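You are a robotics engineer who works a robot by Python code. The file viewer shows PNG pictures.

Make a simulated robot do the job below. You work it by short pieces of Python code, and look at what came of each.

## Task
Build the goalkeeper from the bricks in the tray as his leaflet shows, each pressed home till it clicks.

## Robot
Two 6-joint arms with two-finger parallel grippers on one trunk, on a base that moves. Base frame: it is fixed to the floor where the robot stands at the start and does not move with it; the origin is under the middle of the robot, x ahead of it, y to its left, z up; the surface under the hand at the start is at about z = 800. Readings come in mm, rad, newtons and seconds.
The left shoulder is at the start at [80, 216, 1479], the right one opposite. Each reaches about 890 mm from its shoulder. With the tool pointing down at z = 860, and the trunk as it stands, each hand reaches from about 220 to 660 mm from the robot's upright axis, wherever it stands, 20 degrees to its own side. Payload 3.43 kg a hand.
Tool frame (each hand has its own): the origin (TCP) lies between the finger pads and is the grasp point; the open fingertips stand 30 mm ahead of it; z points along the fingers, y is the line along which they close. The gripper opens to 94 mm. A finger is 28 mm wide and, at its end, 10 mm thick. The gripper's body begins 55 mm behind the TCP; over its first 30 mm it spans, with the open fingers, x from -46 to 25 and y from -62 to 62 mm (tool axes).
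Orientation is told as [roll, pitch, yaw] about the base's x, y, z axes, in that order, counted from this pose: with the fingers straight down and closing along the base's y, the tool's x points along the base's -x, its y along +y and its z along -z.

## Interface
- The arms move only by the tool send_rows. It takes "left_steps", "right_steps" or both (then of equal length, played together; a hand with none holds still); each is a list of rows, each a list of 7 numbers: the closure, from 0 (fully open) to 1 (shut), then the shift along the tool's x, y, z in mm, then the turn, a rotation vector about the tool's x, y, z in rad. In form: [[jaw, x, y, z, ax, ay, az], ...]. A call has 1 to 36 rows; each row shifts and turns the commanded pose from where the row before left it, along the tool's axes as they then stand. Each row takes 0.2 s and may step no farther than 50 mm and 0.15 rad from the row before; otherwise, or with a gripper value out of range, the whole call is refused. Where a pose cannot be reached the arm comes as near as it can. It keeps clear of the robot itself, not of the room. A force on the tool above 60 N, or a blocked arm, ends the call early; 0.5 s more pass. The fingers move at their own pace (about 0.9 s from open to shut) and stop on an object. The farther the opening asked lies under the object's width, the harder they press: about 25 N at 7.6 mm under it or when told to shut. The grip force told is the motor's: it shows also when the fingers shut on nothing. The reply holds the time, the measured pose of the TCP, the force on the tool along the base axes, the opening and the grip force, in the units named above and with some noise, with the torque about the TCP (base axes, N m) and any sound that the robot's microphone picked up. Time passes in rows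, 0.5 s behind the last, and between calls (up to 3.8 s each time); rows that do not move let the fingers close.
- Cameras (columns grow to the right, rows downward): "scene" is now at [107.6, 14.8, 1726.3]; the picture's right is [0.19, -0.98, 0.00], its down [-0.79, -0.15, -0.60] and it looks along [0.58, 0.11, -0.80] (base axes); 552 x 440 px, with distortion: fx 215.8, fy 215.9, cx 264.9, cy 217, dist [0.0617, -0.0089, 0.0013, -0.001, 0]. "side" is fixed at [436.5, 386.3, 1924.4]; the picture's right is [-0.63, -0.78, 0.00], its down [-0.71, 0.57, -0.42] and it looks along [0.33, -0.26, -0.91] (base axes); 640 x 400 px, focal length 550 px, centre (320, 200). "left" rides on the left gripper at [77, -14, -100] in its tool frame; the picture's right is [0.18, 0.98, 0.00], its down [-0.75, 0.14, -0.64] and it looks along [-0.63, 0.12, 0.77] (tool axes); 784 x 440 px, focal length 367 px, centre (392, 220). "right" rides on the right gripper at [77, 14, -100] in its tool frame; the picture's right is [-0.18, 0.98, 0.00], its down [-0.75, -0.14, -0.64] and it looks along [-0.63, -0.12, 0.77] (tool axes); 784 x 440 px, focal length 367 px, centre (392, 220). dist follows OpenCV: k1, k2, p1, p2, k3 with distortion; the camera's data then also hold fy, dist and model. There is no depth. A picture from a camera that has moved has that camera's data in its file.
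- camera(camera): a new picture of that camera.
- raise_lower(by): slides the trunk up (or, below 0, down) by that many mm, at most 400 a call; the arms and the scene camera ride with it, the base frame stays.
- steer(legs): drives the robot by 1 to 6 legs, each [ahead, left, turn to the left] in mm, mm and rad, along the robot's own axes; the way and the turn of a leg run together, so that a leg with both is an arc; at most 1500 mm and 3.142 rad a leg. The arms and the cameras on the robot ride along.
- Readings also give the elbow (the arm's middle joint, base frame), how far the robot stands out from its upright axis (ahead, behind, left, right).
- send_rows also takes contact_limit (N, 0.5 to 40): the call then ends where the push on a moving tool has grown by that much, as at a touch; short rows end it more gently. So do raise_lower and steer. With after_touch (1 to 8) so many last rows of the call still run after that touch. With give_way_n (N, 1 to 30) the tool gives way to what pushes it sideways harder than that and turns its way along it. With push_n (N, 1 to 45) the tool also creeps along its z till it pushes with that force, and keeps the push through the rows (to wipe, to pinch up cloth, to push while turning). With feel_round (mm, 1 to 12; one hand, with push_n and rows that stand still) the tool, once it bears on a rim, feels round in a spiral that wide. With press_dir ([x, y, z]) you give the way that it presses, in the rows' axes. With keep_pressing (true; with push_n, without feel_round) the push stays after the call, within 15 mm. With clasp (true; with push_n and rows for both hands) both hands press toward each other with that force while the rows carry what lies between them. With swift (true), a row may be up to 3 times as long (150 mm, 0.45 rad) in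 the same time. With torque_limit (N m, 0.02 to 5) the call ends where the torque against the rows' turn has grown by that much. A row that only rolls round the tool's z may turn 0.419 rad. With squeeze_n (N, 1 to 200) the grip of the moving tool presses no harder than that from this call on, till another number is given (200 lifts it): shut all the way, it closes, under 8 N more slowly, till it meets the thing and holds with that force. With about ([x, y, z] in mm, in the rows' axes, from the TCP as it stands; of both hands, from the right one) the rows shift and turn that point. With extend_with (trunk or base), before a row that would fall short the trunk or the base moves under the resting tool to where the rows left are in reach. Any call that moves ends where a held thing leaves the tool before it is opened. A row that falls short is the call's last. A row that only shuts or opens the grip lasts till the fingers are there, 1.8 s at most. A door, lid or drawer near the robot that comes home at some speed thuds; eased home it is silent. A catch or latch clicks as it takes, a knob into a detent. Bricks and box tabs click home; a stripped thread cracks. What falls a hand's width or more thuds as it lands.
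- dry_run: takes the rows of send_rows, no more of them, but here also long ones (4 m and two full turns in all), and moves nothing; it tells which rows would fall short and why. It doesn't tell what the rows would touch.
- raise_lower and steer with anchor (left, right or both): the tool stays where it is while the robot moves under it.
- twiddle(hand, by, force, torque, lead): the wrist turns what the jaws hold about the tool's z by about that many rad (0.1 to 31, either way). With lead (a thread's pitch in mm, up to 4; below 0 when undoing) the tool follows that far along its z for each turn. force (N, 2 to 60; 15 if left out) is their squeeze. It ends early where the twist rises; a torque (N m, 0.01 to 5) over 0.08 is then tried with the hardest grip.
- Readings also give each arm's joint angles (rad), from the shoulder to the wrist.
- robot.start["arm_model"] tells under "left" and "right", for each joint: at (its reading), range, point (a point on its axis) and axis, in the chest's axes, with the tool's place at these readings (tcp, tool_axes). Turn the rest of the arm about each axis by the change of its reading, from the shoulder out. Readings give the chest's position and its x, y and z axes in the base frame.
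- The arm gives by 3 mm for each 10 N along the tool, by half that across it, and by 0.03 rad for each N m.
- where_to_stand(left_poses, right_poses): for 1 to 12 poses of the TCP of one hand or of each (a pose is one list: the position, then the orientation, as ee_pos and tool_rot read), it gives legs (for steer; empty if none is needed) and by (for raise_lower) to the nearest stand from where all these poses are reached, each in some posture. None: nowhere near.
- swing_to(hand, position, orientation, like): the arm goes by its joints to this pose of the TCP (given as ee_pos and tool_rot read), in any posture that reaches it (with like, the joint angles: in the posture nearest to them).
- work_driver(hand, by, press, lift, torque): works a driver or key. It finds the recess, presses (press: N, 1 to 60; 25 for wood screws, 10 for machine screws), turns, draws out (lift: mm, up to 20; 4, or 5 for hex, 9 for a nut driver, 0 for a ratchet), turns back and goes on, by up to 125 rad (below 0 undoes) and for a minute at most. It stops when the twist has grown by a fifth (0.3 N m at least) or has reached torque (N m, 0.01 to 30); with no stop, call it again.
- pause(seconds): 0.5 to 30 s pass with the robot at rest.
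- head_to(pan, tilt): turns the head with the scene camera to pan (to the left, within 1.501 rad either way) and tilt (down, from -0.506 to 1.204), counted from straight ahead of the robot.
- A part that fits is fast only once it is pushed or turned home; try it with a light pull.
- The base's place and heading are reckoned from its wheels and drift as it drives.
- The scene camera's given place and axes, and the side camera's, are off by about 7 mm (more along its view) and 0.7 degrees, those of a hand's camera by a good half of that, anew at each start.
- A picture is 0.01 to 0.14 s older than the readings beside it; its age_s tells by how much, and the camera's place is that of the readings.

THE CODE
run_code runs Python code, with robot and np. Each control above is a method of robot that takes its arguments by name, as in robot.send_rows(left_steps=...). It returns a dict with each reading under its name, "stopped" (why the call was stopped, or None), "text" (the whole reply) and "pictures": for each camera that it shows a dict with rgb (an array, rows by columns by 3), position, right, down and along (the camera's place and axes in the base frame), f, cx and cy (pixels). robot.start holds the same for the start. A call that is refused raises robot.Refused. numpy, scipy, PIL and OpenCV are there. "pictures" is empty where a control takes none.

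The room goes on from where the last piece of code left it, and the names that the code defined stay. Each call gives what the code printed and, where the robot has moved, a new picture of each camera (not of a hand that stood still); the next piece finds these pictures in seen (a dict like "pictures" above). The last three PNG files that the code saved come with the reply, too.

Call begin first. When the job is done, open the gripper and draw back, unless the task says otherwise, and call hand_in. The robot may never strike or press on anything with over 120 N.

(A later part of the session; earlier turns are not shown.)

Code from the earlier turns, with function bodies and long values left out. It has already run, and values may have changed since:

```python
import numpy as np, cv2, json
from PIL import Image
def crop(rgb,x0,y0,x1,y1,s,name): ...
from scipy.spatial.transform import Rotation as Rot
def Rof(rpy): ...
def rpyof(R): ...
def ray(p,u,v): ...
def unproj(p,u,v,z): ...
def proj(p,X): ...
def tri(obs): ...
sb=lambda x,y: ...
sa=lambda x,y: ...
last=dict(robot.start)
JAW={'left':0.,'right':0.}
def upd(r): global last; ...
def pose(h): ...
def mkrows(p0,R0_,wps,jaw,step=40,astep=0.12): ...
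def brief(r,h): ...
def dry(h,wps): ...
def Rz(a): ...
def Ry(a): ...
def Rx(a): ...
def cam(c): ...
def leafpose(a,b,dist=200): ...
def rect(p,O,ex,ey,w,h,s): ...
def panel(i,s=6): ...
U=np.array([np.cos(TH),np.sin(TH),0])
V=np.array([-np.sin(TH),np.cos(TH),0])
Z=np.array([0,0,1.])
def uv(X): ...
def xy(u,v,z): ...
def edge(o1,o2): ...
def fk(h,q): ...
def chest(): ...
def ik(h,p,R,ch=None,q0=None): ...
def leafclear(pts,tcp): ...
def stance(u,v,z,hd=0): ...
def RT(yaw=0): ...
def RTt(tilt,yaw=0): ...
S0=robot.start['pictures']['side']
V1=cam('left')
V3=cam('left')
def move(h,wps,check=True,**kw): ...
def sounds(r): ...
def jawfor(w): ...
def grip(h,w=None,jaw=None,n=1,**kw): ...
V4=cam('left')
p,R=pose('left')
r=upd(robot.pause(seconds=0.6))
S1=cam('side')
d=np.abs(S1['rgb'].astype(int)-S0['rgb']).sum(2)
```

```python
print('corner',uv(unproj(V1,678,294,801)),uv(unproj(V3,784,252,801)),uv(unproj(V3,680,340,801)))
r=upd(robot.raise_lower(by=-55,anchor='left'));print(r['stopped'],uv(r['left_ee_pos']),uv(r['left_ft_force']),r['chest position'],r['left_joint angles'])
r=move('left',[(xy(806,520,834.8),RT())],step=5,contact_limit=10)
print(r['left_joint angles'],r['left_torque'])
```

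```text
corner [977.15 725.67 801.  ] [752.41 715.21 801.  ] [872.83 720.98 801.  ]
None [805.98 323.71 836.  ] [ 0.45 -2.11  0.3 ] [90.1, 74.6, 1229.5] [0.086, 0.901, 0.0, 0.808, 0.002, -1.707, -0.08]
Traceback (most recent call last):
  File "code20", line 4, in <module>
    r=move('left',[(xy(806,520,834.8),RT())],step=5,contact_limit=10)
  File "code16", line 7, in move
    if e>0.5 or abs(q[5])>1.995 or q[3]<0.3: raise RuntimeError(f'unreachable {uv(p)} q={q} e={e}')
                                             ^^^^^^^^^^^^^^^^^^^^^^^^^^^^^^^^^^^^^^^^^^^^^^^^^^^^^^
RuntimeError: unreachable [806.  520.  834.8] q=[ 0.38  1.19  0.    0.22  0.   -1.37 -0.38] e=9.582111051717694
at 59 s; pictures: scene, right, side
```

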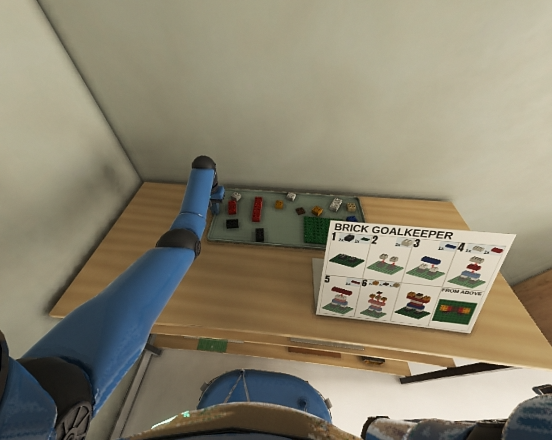

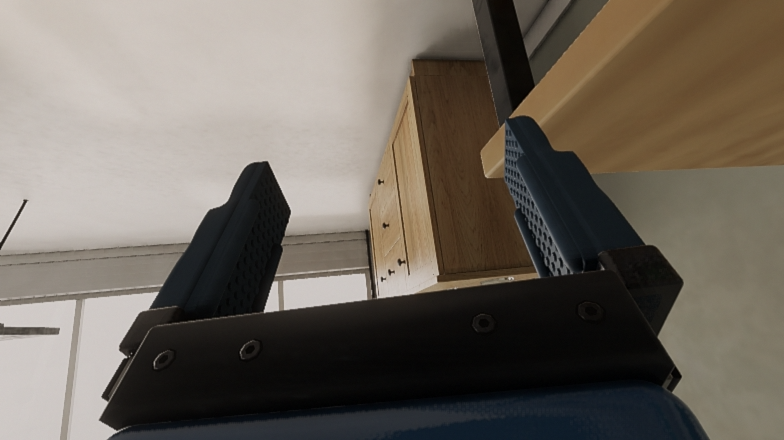

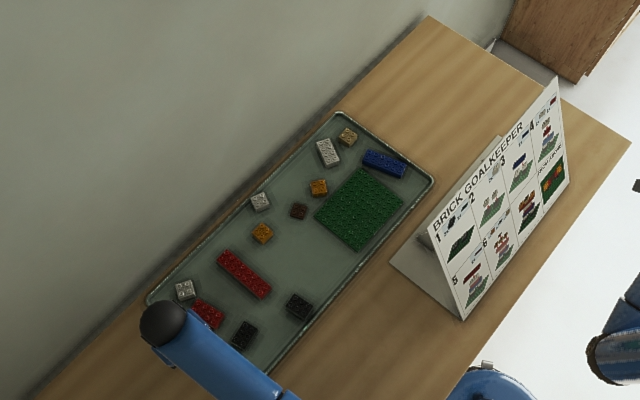

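```python
r=move('left',[(xy(804,420,835.3),RT())],step=4,contact_limit=10)
print(r['left_joint angles'],r['left_torque'])
if not r['stopped']:
    r=upd(robot.steer(legs=[[0,185,0]],contact_limit=12));print(r['text']); print(uv(r['left_ee_pos']))
```

```text
left uvz [804.61 419.72 834.  ] err [ 0.61 -0.28 -1.3 ] [ 1.  3. -3.] F [ 0.49 -4.85 -0.6 ] w 3.8 gf 25.4 stop None []
[0.234, 0.974, 0.0, 0.663, 0.0, -1.637, -0.234] [-0.19, 0.2, 0.06]
t: 66.4
left_ee_pos: [718.2, 567.2, 833.9]
left_tool_rot: [0.003, 0.003, 0.166]
left_ft_force: [-2.5, -0.2, -0.2]
left_torque: [0.07, -0.25, 0.02]
left_gripper_width: 3.8
left_finger_force: 24.8
left_joint angles: [0.236, 0.976, 0.0, 0.66, -0.002, -1.634, -0.236]
left_elbow: [425.8, 441.6, 1056.3]
right_ee_pos: [357.3, -492.8, 865.3]
right_tool_rot: [0.006, -0.603, -1.081]
right_ft_force: [1.1, -0.3, 0.1]
right_torque: [-0.01, -0.01, 0.0]
right_gripper_width: 94.1
right_finger_force: 0.0
right_joint angles: [1.395, -0.028, 0.0, 2.269, 0.089, -1.644, -0.117]
right_elbow: [209.8, -136.1, 868.1]
trunk travel left (down, up): [-560.0, 280.0]
robot x, y, heading: [89.4, 93.4, 0.163]
stands out: [749.0, 386.0, 414.0, 664.0]
chest position: [86.2, 91.4, 1229.1]
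chest axes: [[0.9864, 0.1646, -0.0002], [-0.1646, 0.9864, -0.0001], [0.0002, 0.0002, 1.0]]
head pan, tilt: [0.099, 0.85]
stops so far: 1
stopped in leg 1: the robot was blocked (the scanner: something stands in the base's way); the commanded pose is now the measured one
[803.81 437.52 833.9 ]
at 66 s; pictures: scene, right, left, side
```

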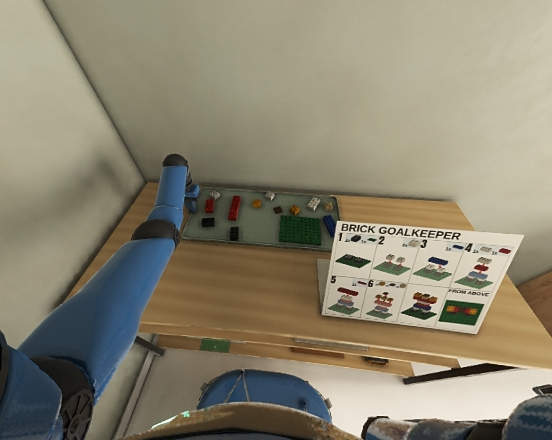

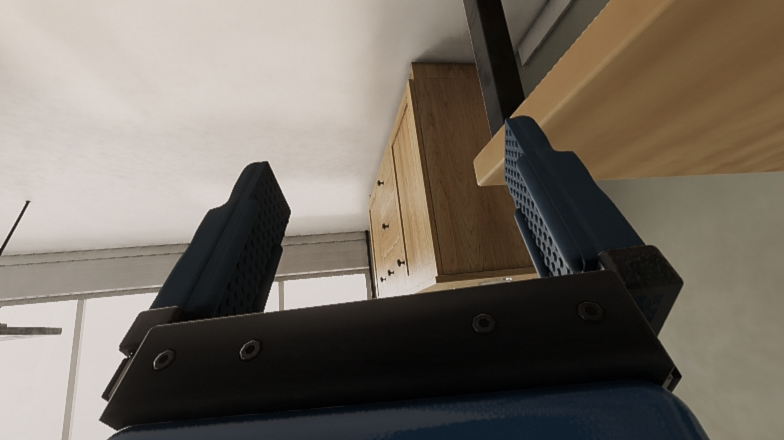

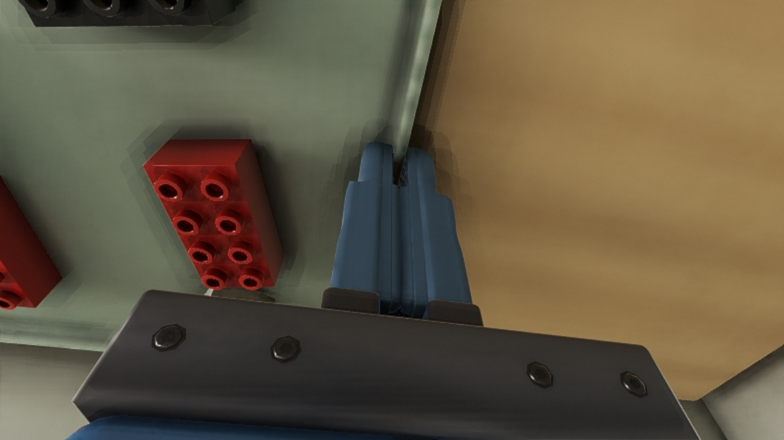

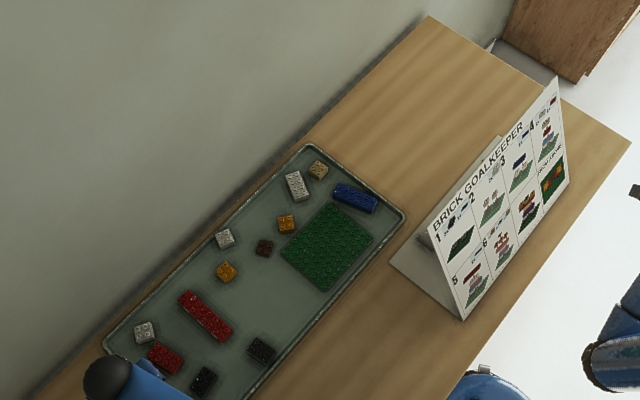

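```python
r=upd(robot.steer(legs=[[-22,40,0]],anchor='left'));print(r['stopped'],uv(r['left_ee_pos']),uv(r['left_ft_force']),uv(r['chest position']),r['left_joint angles'])
if not r['stopped']:
    r=upd(robot.steer(legs=[[-12,130,0]],contact_limit=12));print(r['stopped'],uv(r['left_ee_pos']),uv(r['left_ft_force']),uv(r['chest position']),r['left_joint angles'])
```

```text
stopped in leg 1: the robot was blocked (the scanner: something stands in the base's way); the commanded pose is now the measured one [803.91 437.5  833.9 ] [-2.01 -0.47  0.  ] [ 100.52   75.48 1229.1 ] [0.236, 0.976, 0.0, 0.66, 0.0, -1.634, -0.236]
at 68 s; pictures: scene, side
```

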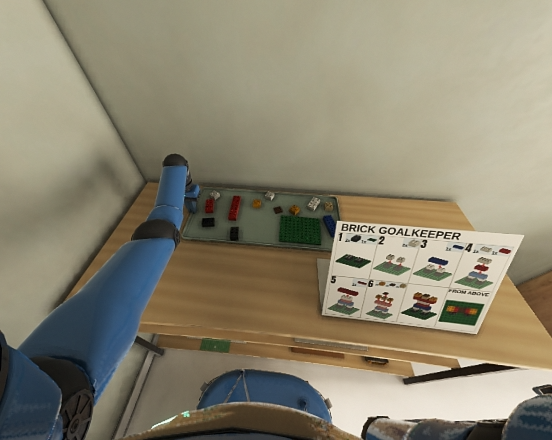

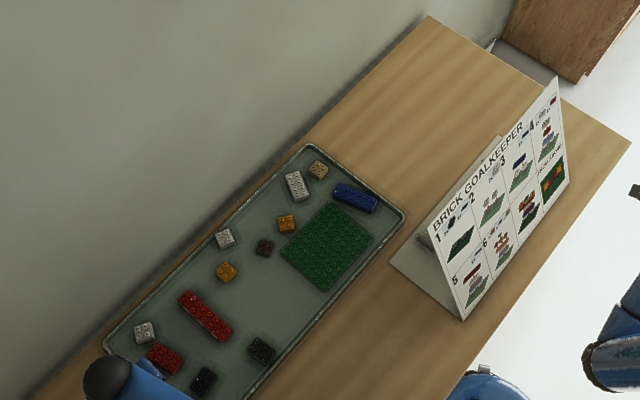

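```python
print(last['text'])
upd(robot.head_to(pan=1.2,tilt=1.2));A=cam('scene')
upd(robot.head_to(pan=0.0,tilt=1.2));B_=cam('scene')
crop(A['rgb'],0,0,552,440,2,'a.png');crop(B_['rgb'],0,0,552,440,2,'b.png')
```

```text
t: 68.1
left_ee_pos: [718.3, 567.2, 833.9]
left_tool_rot: [0.001, 0.003, 0.166]
left_ft_force: [-1.9, -0.8, 0.0]
left_torque: [0.02, 0.0, 0.0]
left_gripper_width: 3.8
left_finger_force: 24.7
left_joint angles: [0.236, 0.976, 0.0, 0.66, 0.0, -1.634, -0.236]
left_elbow: [425.8, 441.6, 1056.3]
right_ee_pos: [357.4, -492.7, 865.3]
right_tool_rot: [0.006, -0.603, -1.081]
right_ft_force: [-1.1, -0.1, 1.2]
right_torque: [-0.02, 0.01, -0.02]
right_gripper_width: 94.1
right_finger_force: 0.0
right_joint angles: [1.395, -0.028, 0.0, 2.269, 0.089, -1.644, -0.117]
right_elbow: [208.3, -135.4, 866.9]
trunk travel left (down, up): [-560.0, 280.0]
robot x, y, heading: [89.4, 93.4, 0.163]
stands out: [749.0, 386.0, 414.0, 664.0]
chest position: [86.3, 91.4, 1229.1]
chest axes: [[0.9863, 0.1648, -0.0002], [-0.1648, 0.9863, -0.0001], [0.0002, 0.0002, 1.0]]
head pan, tilt: [0.099, 0.85]
stops so far: 2
stopped in leg 1: the robot was blocked (the scanner: something stands in the base's way); the commanded pose is now the measured one
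at 72 s; pictures: scene, side, a.png, b.png
```

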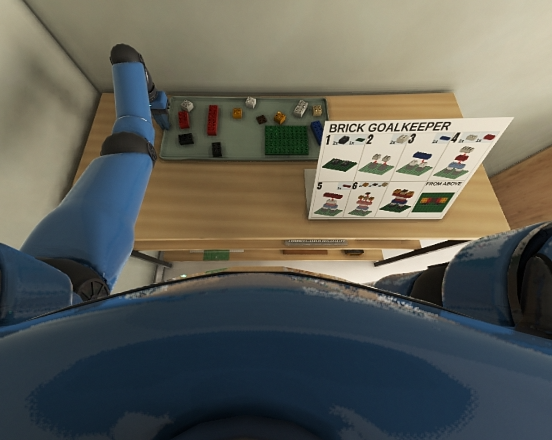

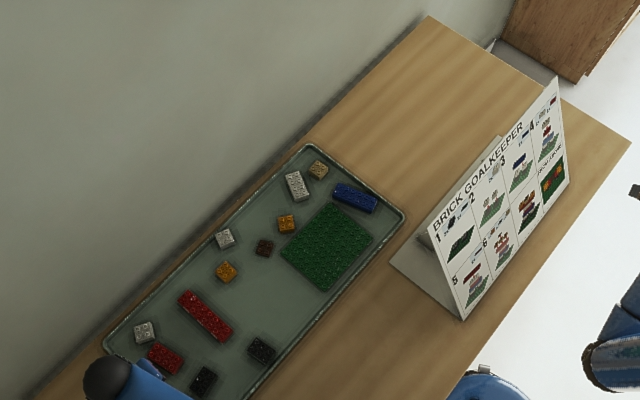

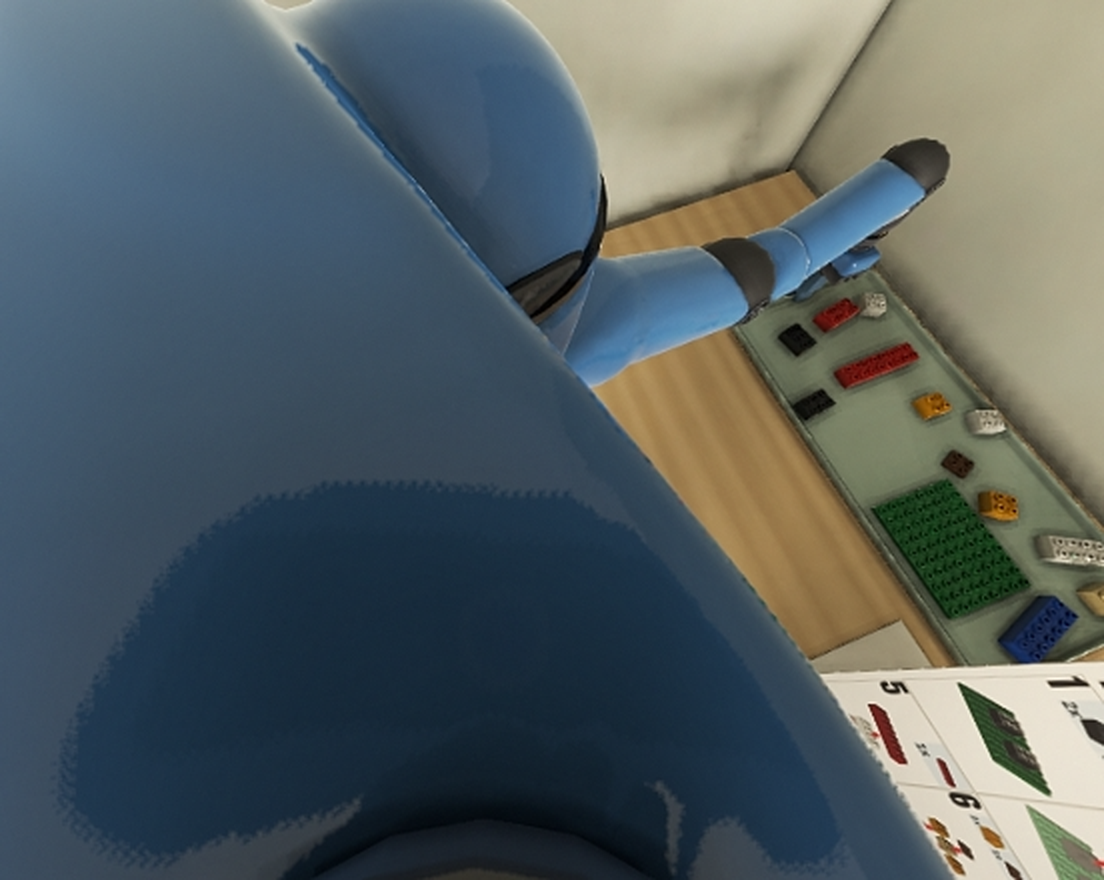

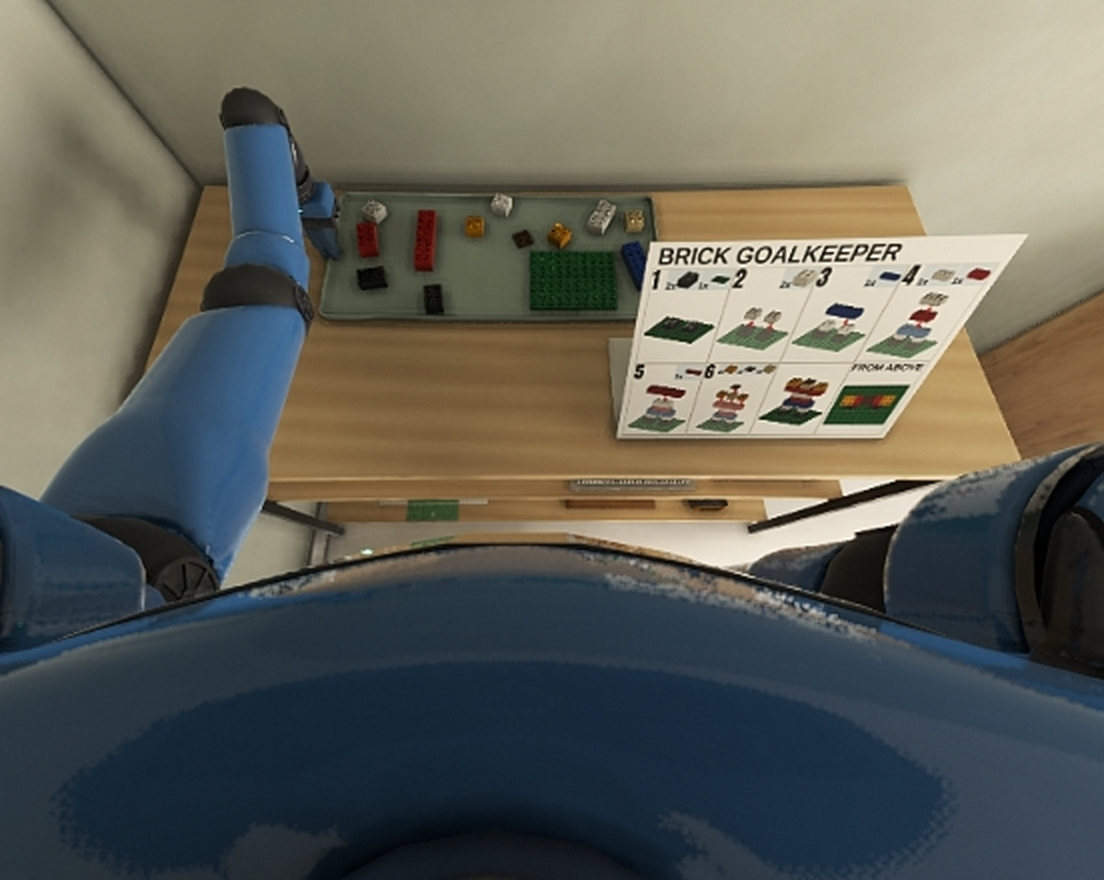

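```python
upd(robot.head_to(pan=0.3,tilt=0.9))
grip('left',w=26)
p,R=pose('left')
move('left',[(p+Z*22,RT())],step=10)
move('left',[(xy(738,436.5,856),RT())],step=20)
r=move('left',[(xy(738,436.5,836),RT())],step=3,contact_limit=3)
print(ik('left',xy(738,612,835),RT())[:2])
```

```text
left w 25.9 gf 0.0 F [-1.64 -0.12  0.1 ] None []
left uvz [804.45 437.71 857.2 ] err [-2.04  0.55  1.7 ] [ 1.  3. -4.] F [ 0.56 -0.3  -0.2 ] w 25.9 gf 0.0 stop None []
left uvz [738.26 434.56 855.5 ] err [ 0.26 -1.94 -0.5 ] [ 2. -4.  0.] F [-0.38 -0.44  0.1 ] w 25.9 gf 0.1 stop None []
left uvz [738.8 436.5 836.5] err [0.8 0.  0.5] [ 2. -4.  0.] F [ 0.82 -0.55  0.2 ] w 25.9 gf 0.0 stop None []
(array([ 0.53,  1.  ,  0.  ,  0.62,  0.  , -1.61, -0.52]), np.float64(4.373220436166776e-12))
at 78 s; pictures: scene, left, side
```

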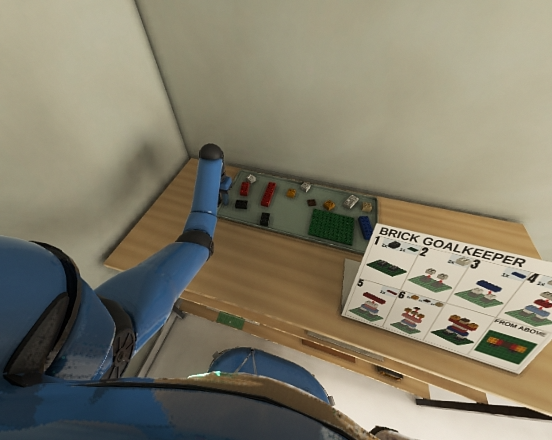

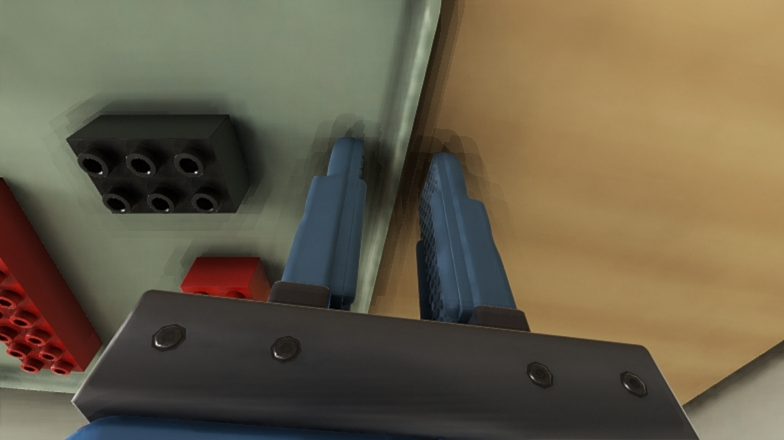

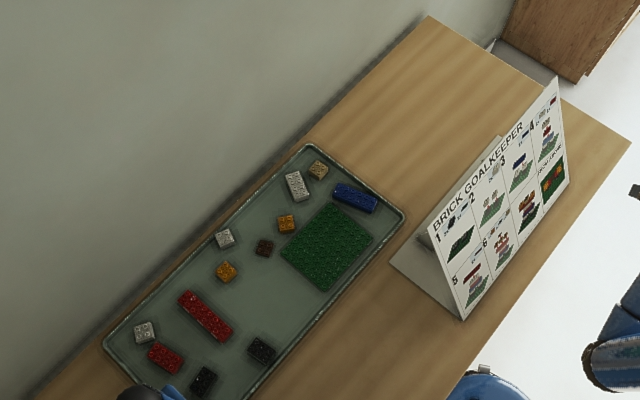

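```python
move('left',[(xy(738,436.5,834.8),RT())],step=3)
grip('left',jaw=1)
r=move('left',[(xy(738,520,834.8),RT())],step=4,contact_limit=10);print(r['left_torque'])
r=move('left',[(xy(736,608,834.8),RT())],step=4,contact_limit=10);print(r['left_torque'])
```

```text
left uvz [737.77 437.59 833.7 ] err [-0.23  1.09 -1.1 ] [-6.  2.  0.] F [-0.66  0.32  0.6 ] w 25.9 gf 0.0 stop None []
left w 3.9 gf 24.8 F [0.13 0.18 1.1 ] None []
left uvz [737.12 453.33 833.5 ] err [ -0.88 -66.67  -1.3 ] [-2.  0. -4.] F [1.22 4.15 0.7 ] w 3.9 gf 25.2 stop stopped in row 6 (left hand): the force on the tool changed by as much as was asked; the c []
[0.05, 0.01, -0.3]
left uvz [737.34 470.54 833.5 ] err [   1.34 -137.46   -1.3 ] [-4.  0. -5.] F [2.38 2.64 0.7 ] w 3.9 gf 24.7 stop stopped in row 7 (left hand): the force on the tool changed by as much as was asked; the c []
[0.09, 0.01, -0.29]
at 83 s; pictures: scene, left, side
```

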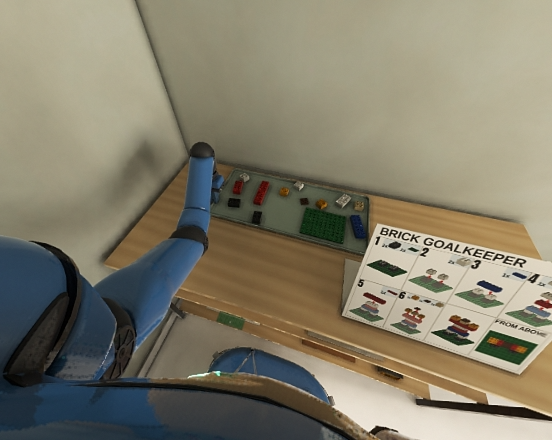

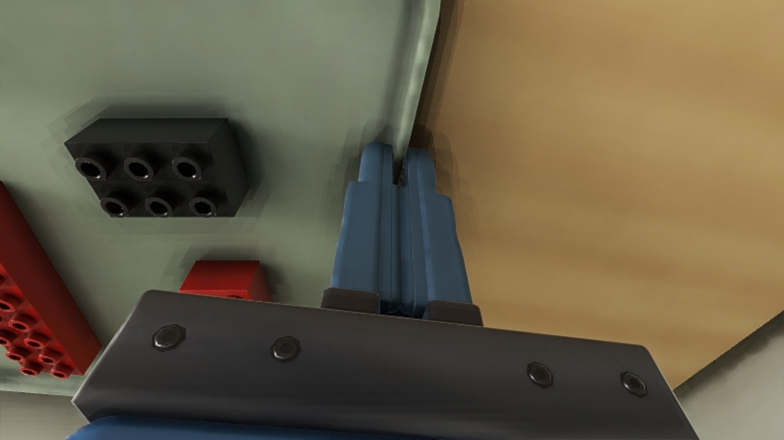

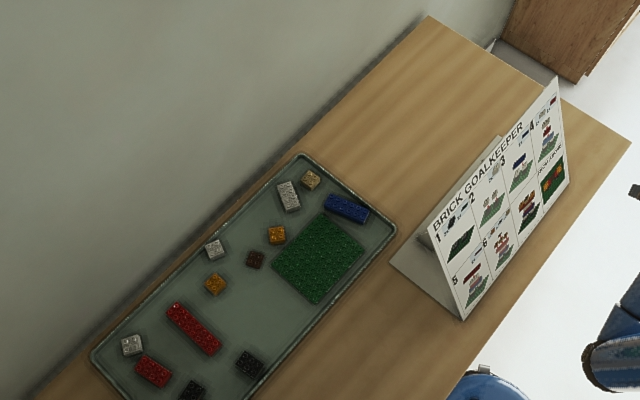

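```python
def topview(p,u0,u1,v0,v1,z,s):
    # image: up = +u, left = +v
    return rect(p,xy(u1,v1,z),-V,-U,v1-v0,u1-u0,s)
def grid(im,u1,v1,s,step=50):
    im=im.copy();h,w=im.shape[:2]
    for u in range(int(np.ceil((u1-h/s)/step))*step,int(u1)+1,step):
        y=int(round((u1-u)*s));cv2.line(im,(0,y),(12,y),(255,255,0),1);cv2.putText(im,str(u),(14,y+4),0,0.4,(255,255,0),1)
        for v in range(int(np.ceil((v1-w/s)/step))*step,int(v1)+1,step):
            x=int(round((v1-v)*s));cv2.drawMarker(im,(x,y),(255,255,0),cv2.MARKER_CROSS,5,1)
    for v in range(int(np.ceil((v1-w/s)/step))*step,int(v1)+1,step):
        x=int(round((v1-v)*s));cv2.putText(im,str(v),(x-12,12),0,0.4,(255,255,0),1)
    return im
Image.fromarray(np.vstack([grid(topview(S_,580,1020,-350,550,812,1.3),1020,550,1.3) for S_ in (S0,seen['side'])])).save('a.png')
```

```text
at 83 s; pictures: a.png
```

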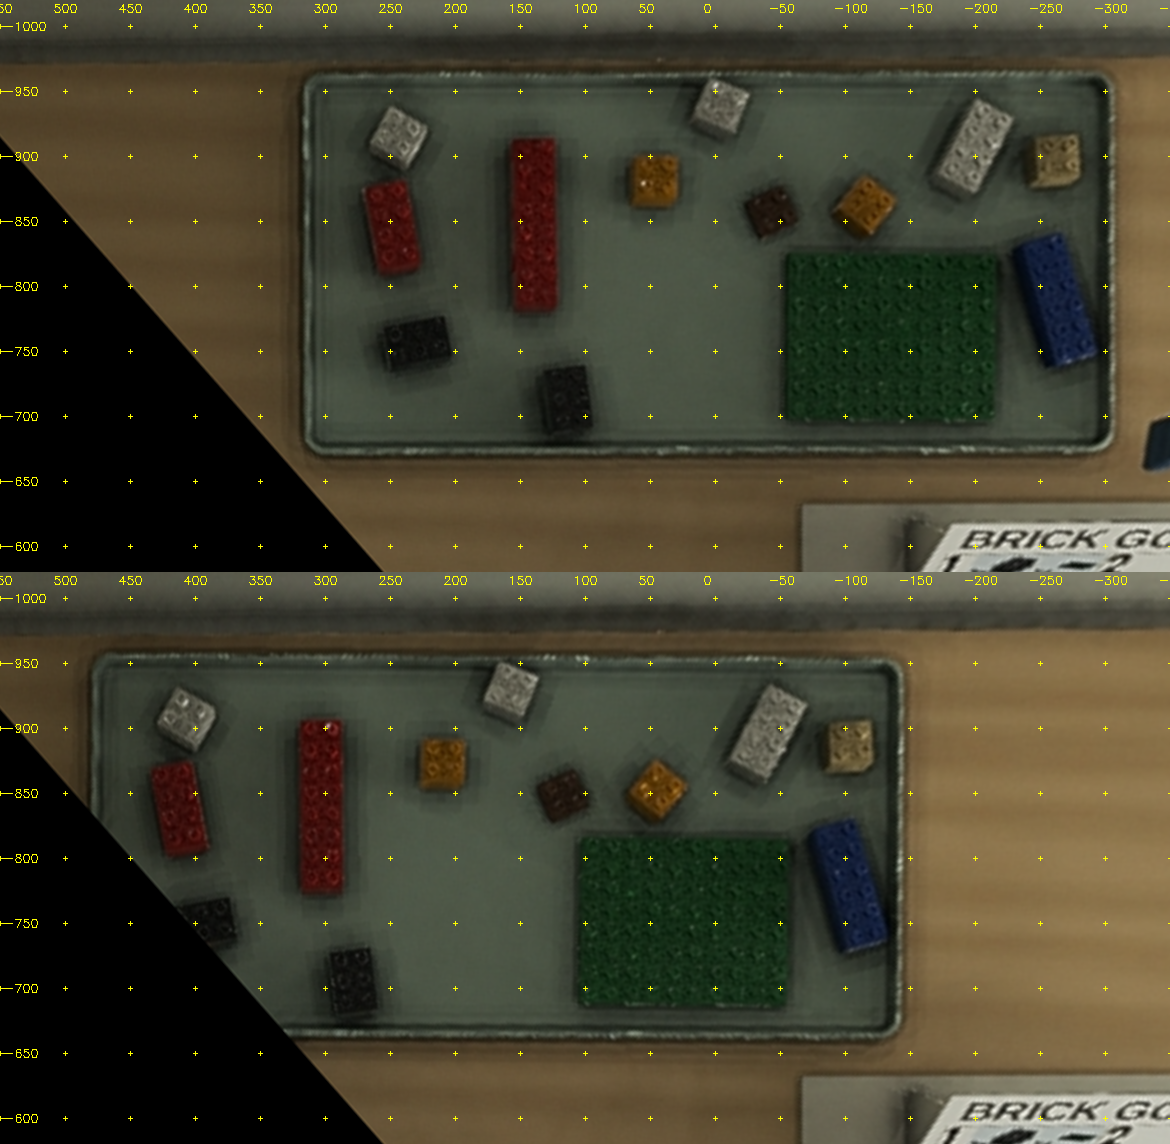

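```python
move('left',[(xy(737,474,835.3),RT())],step=2)
r=move('left',[(xy(738,608,835.3),RT())],step=4,contact_limit=16);print(r['left_torque'])
S_=cam('side')
Image.fromarray(grid(topview(S_,580,1020,-350,550,812,1.3),1020,550,1.3)).save('a.png')
```

```text
left uvz [737.24 470.56 833.5 ] err [ 0.24 -3.44 -1.8 ] [-4.  0. -4.] F [ 1.15 -3.34 -2.2 ] w 3.9 gf 25.0 stop None []
left uvz [736.48 608.57 836.9 ] err [-1.52  0.57  1.6 ] [ 1. -1.  3.] F [ 1.45 -3.39 -3.  ] w 3.9 gf 25.2 stop None []
[-0.05, 0.53, -0.27]
at 91 s; pictures: scene, left, side, a.png
```

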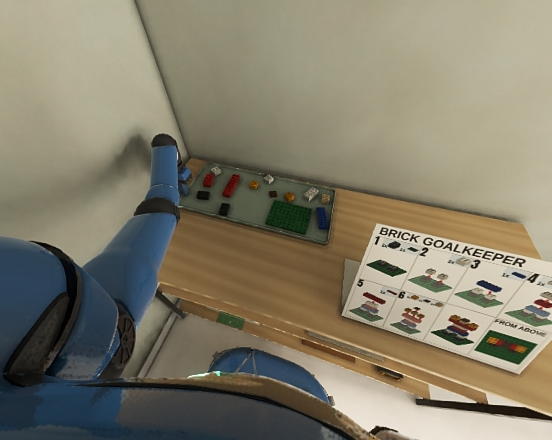

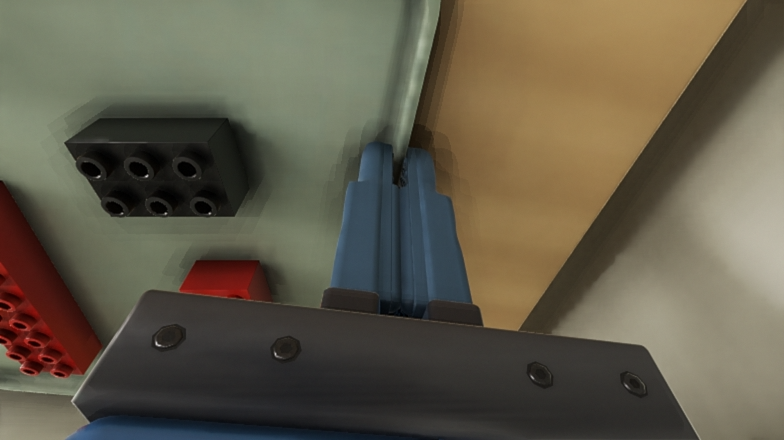

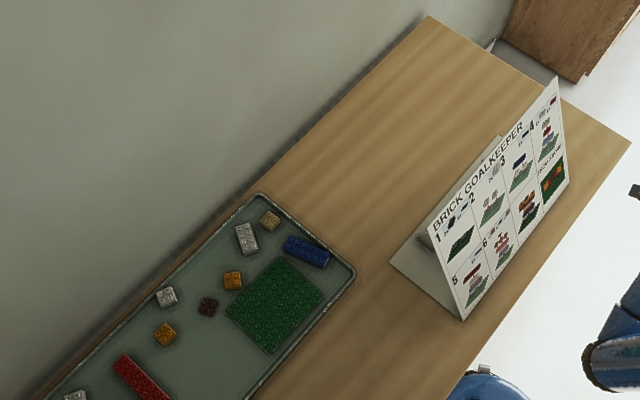

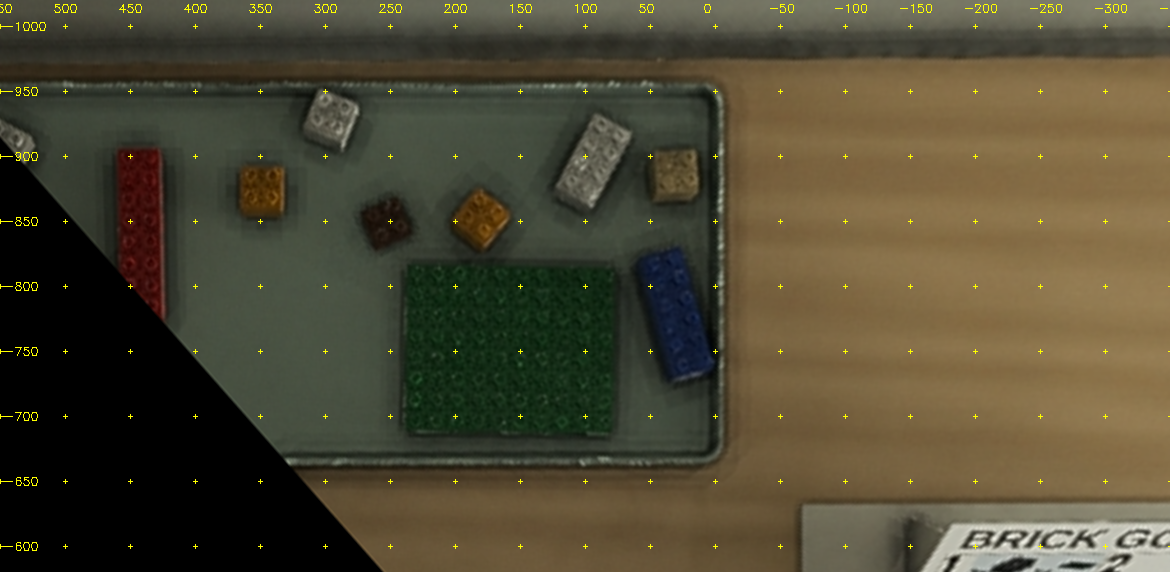

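```python
p,R=pose('left')
move('left',[(p-Z*2.5,RT())],step=2)
grip('left',w=26)
p,R=pose('left')
move('left',[(p+Z*35,RT())],step=12)
move('left',[(xy(720,560,872),RT())],step=20)
r=upd(robot.raise_lower(by=120));print(r['stopped'],uv(r['left_ee_pos']),uv(r['chest position']))
move('left',[(xy(690,430,960),RT(-0.7)),(xy(664,303,880),RT(-np.pi/2))],step=25)
print(last['left_joint angles'])
```

```text
left uvz [734.8  608.25 834.9 ] err [-1.68 -0.32  0.5 ] [-1. -1.  3.] F [ 1.33 -2.87 -4.6 ] w 3.9 gf 25.3 stop None []
left w 25.9 gf 0.0 F [ 0.14  1.4  -0.4 ] None []
left uvz [735.31 608.88 872.8 ] err [0.48 0.43 2.5 ] [ 6.  3. 12.] F [ 0.07  0.39 -0.4 ] w 25.9 gf 0.1 stop None []
left uvz [720.47 559.68 870.5 ] err [ 0.47 -0.32 -1.5 ] [1. 7. 1.] F [-0.33 -0.15 -0.7 ] w 25.9 gf 0.1 stop None []
None [720.32 559.4  990.2 ] [ 101.58   73.98 1346.1 ]
Traceback (most recent call last):
  File "code28", line 9, in <module>
    move('left',[(xy(690,430,960),RT(-0.7)),(xy(664,303,880),RT(-np.pi/2))],step=25)
    ~~~~^^^^^^^^^^^^^^^^^^^^^^^^^^^^^^^^^^^^^^^^^^^^^^^^^^^^^^^^^^^^^^^^^^^^^^^^^^^^
  File "code16", line 7, in move
    if e>0.5 or abs(q[5])>1.995 or q[3]<0.3: raise RuntimeError(f'unreachable {uv(p)} q={q} e={e}')
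                                             ^^^^^^^^^^^^^^^^^^^^^^^^^^^^^^^^^^^^^^^^^^^^^^^^^^^^^^
RuntimeError: unreachable [690. 430. 960.] q=[ 0.27  0.56  0.    1.46  0.   -2.01 -0.97] e=3.3975441079018345
at 97 s; pictures: scene, right, left, side
```

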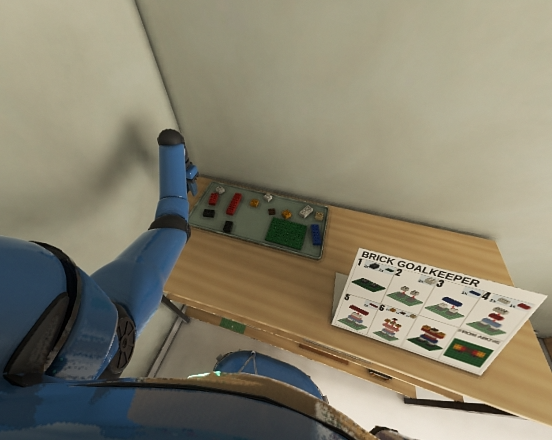

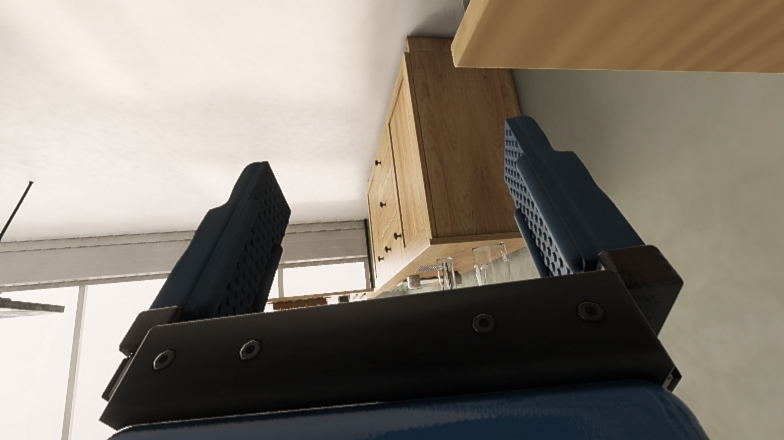

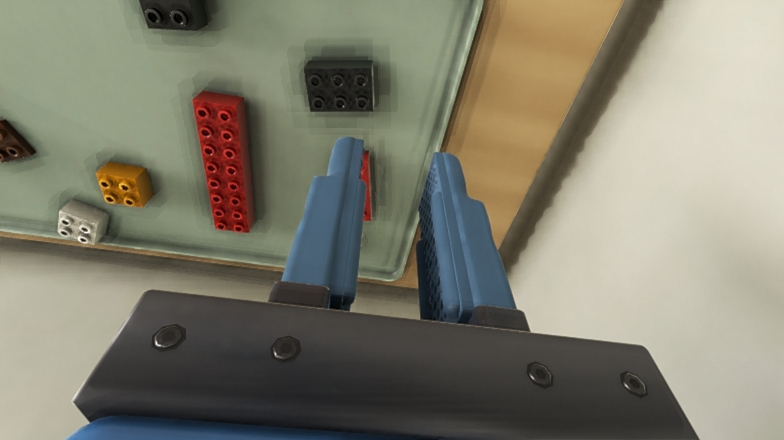

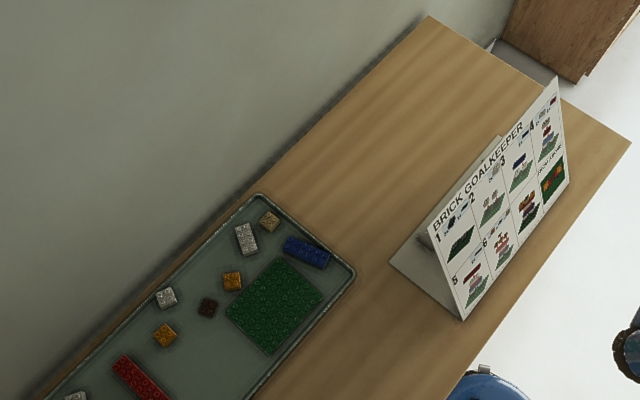

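```python
move('left',[(xy(700,470,930),RT(-0.6)),(xy(664,303,875),RT(-np.pi/2))],step=25)
V6=cam('left')
move('left',[(xy(664,303,853),RT(-np.pi/2))],step=10)
V7=cam('left')
print(last['left_joint angles'], ik('left',xy(464,303,835),RT(-np.pi/2))[:2])
Image.fromarray(grid(topview(V7,600,760,180,380,812,4),760,380,4,20)).save('a.png')
```

```text
left uvz [663.07 303.9  875.3 ] err [-0.93  0.9   0.3 ] [ 7. -7. -7.] F [-0.2   0.03  0.7 ] w 25.9 gf 0.1 stop None []
left uvz [665.01 303.37 852.2 ] err [ 1.01  0.37 -0.8 ] [-3.  4.  4.] F [ 0.48  0.43 -0.8 ] w 25.9 gf 0.1 stop None []
[0.035, 0.37, 0.0, 1.426, 0.005, -1.796, -1.595] (array([ 0.05, -0.19,  0.  ,  2.05,  0.  , -1.86, -1.62]), np.float64(6.368075936290914e-13))
at 101 s; pictures: scene, left, side, a.png
```

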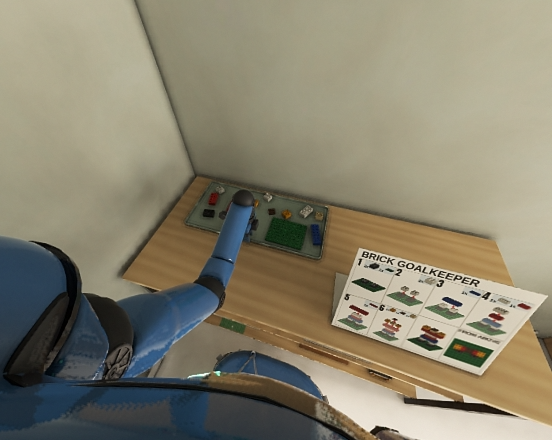

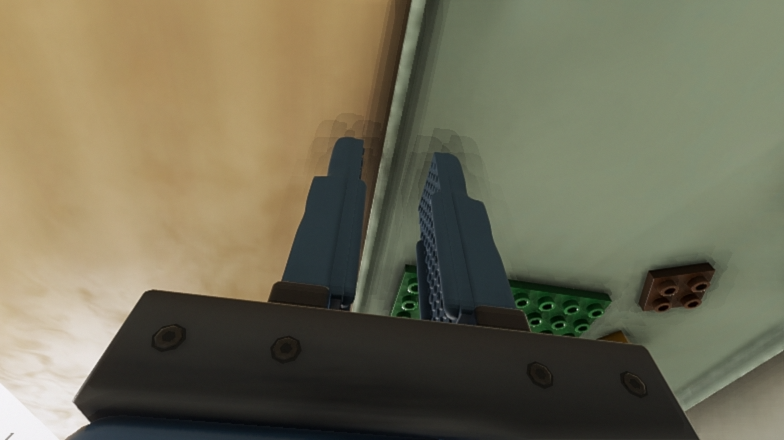

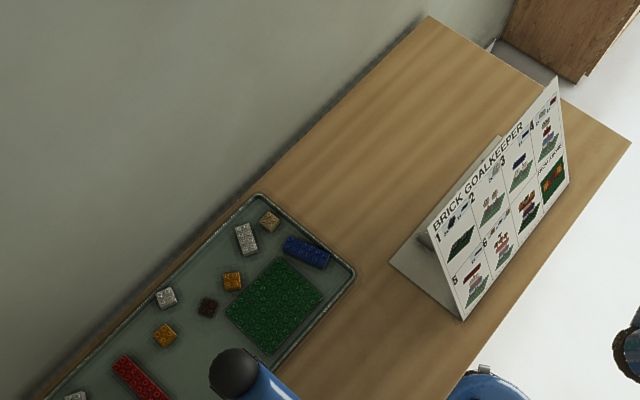

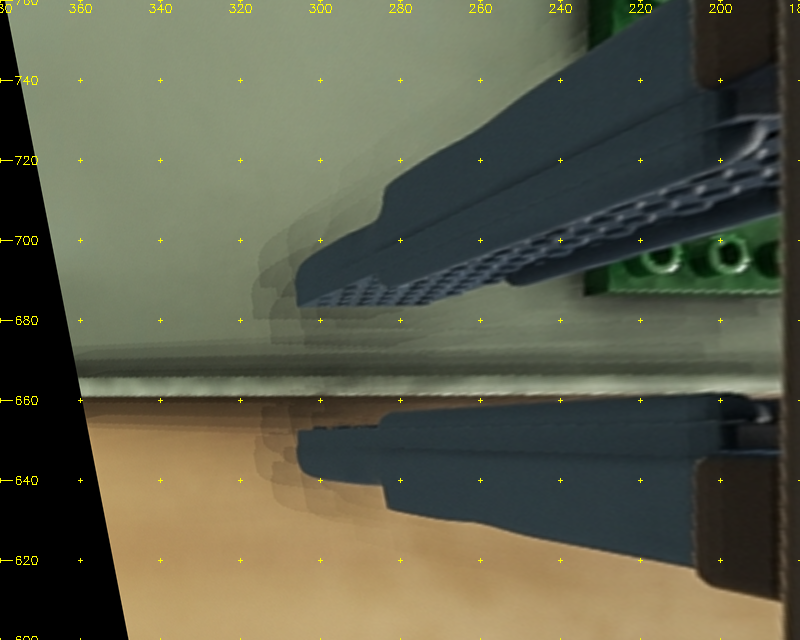

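```python
Rm=RT(-np.pi/2)
r=move('left',[(xy(664,303,835.5),Rm)],step=3,contact_limit=4)
grip('left',jaw=1)
r=move('left',[(xy(565,303,835),Rm)],step=4,contact_limit=16);print(r['left_torque'])
if not r['stopped']:
    r=move('left',[(xy(470,303,835),Rm)],step=4,contact_limit=16);print(r['left_torque'])
```

```text
left uvz [662.35 303.21 836.7 ] err [-1.65  0.21  1.2 ] [-3.  2.  4.] F [-0.25 -0.26 -0.6 ] w 25.9 gf 0.0 stop None []
left w 3.7 gf 25.1 F [-3.34 -1.15  0.6 ] None []
left uvz [572.57 303.3  835.9 ] err [7.57 0.3  0.9 ] [  3. -12.   1.] F [ 5.67 -0.67  2.7 ] w 3.7 gf 24.7 stop None []
[-0.01, -0.14, 0.04]
left uvz [472.01 302.1  836.  ] err [ 2.01 -0.9   1.  ] [ 1. -6.  6.] F [ 5.97 -0.11  3.3 ] w 4.0 gf 24.8 stop None []
[-0.02, -0.17, 0.0]
at 115 s; pictures: scene, left, side
```

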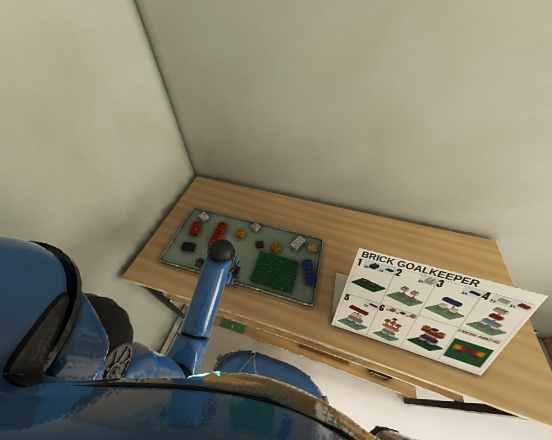

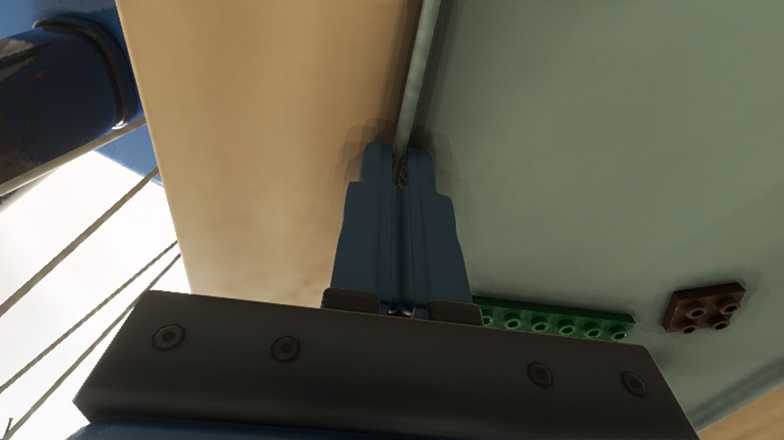

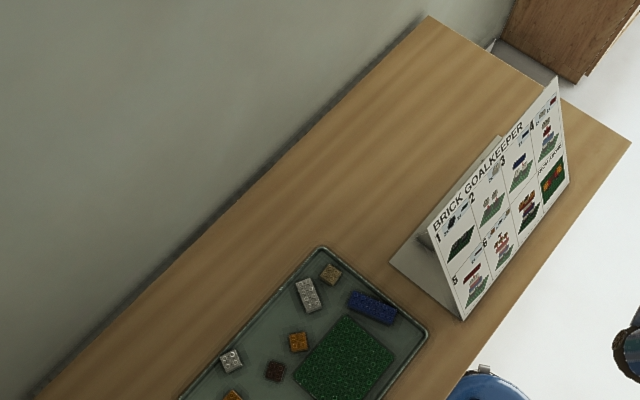

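```python
grip('left',w=26)
p,R=pose('left')
move('left',[(p+Z*30,Rm)],step=12)
move('left',[(xy(540,240,885),RT(-0.8)),(xy(560,159,885),RT(0))],step=25,jaw=0)
def raw(h,rows,**kw):
    r=upd(robot.send_rows(**{h+'_steps':rows},**kw)); return r
def show(h,tag=''):
    p,R=pose(h); print(tag,uv(p),np.round(1000*uv(Rot.from_matrix(R@RT().T).as_rotvec())),uv(last[h+'_ft_force']),np.round(uv(last['chest position']),1))
show('left')
for k in range(2):
    raw('left',[[0,0,0,0,0,0,0]]*3);show('left','zero')
for k in range(4):
    raw('left',[[0,-0.5,0,0,0,0,0]]);show('left','+u .5')
for k in range(4):
    raw('left',[[0,0.5,0,0,0,0,0]]);show('left','-u .5')
for k in range(4):
    raw('left',[[0,0,0.5,0,0,0,0]]);show('left','+v .5')
for k in range(4):
    raw('left',[[0,0,-0.5,0,0,0,0]]);show('left','-v .5')
```

```text
left w 25.9 gf 0.1 F [-0.08 -0.49  0.1 ] None []
left uvz [467.21 301.91 865.2 ] err [-4.24  0.12 -1.3 ] [-2. 19. -1.] F [ 0.23  0.77 -0.3 ] w 25.9 gf 0.1 stop None []
Traceback (most recent call last):
  File "code31", line 5, in <module>
    move('left',[(xy(540,240,885),RT(-0.8)),(xy(560,159,885),RT(0))],step=25,jaw=0)
    ~~~~^^^^^^^^^^^^^^^^^^^^^^^^^^^^^^^^^^^^^^^^^^^^^^^^^^^^^^^^^^^^^^^^^^^^^^^^^^^
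  File "code16", line 7, in move
    if e>0.5 or abs(q[5])>1.995 or q[3]<0.3: raise RuntimeError(f'unreachable {uv(p)} q={q} e={e}')
                                             ^^^^^^^^^^^^^^^^^^^^^^^^^^^^^^^^^^^^^^^^^^^^^^^^^^^^^^
RuntimeError: unreachable [540. 240. 885.] q=[-0.13  0.06  0.    1.96  0.   -2.01 -0.66] e=1.529577172804726
at 117 s; pictures: scene, left, side
```

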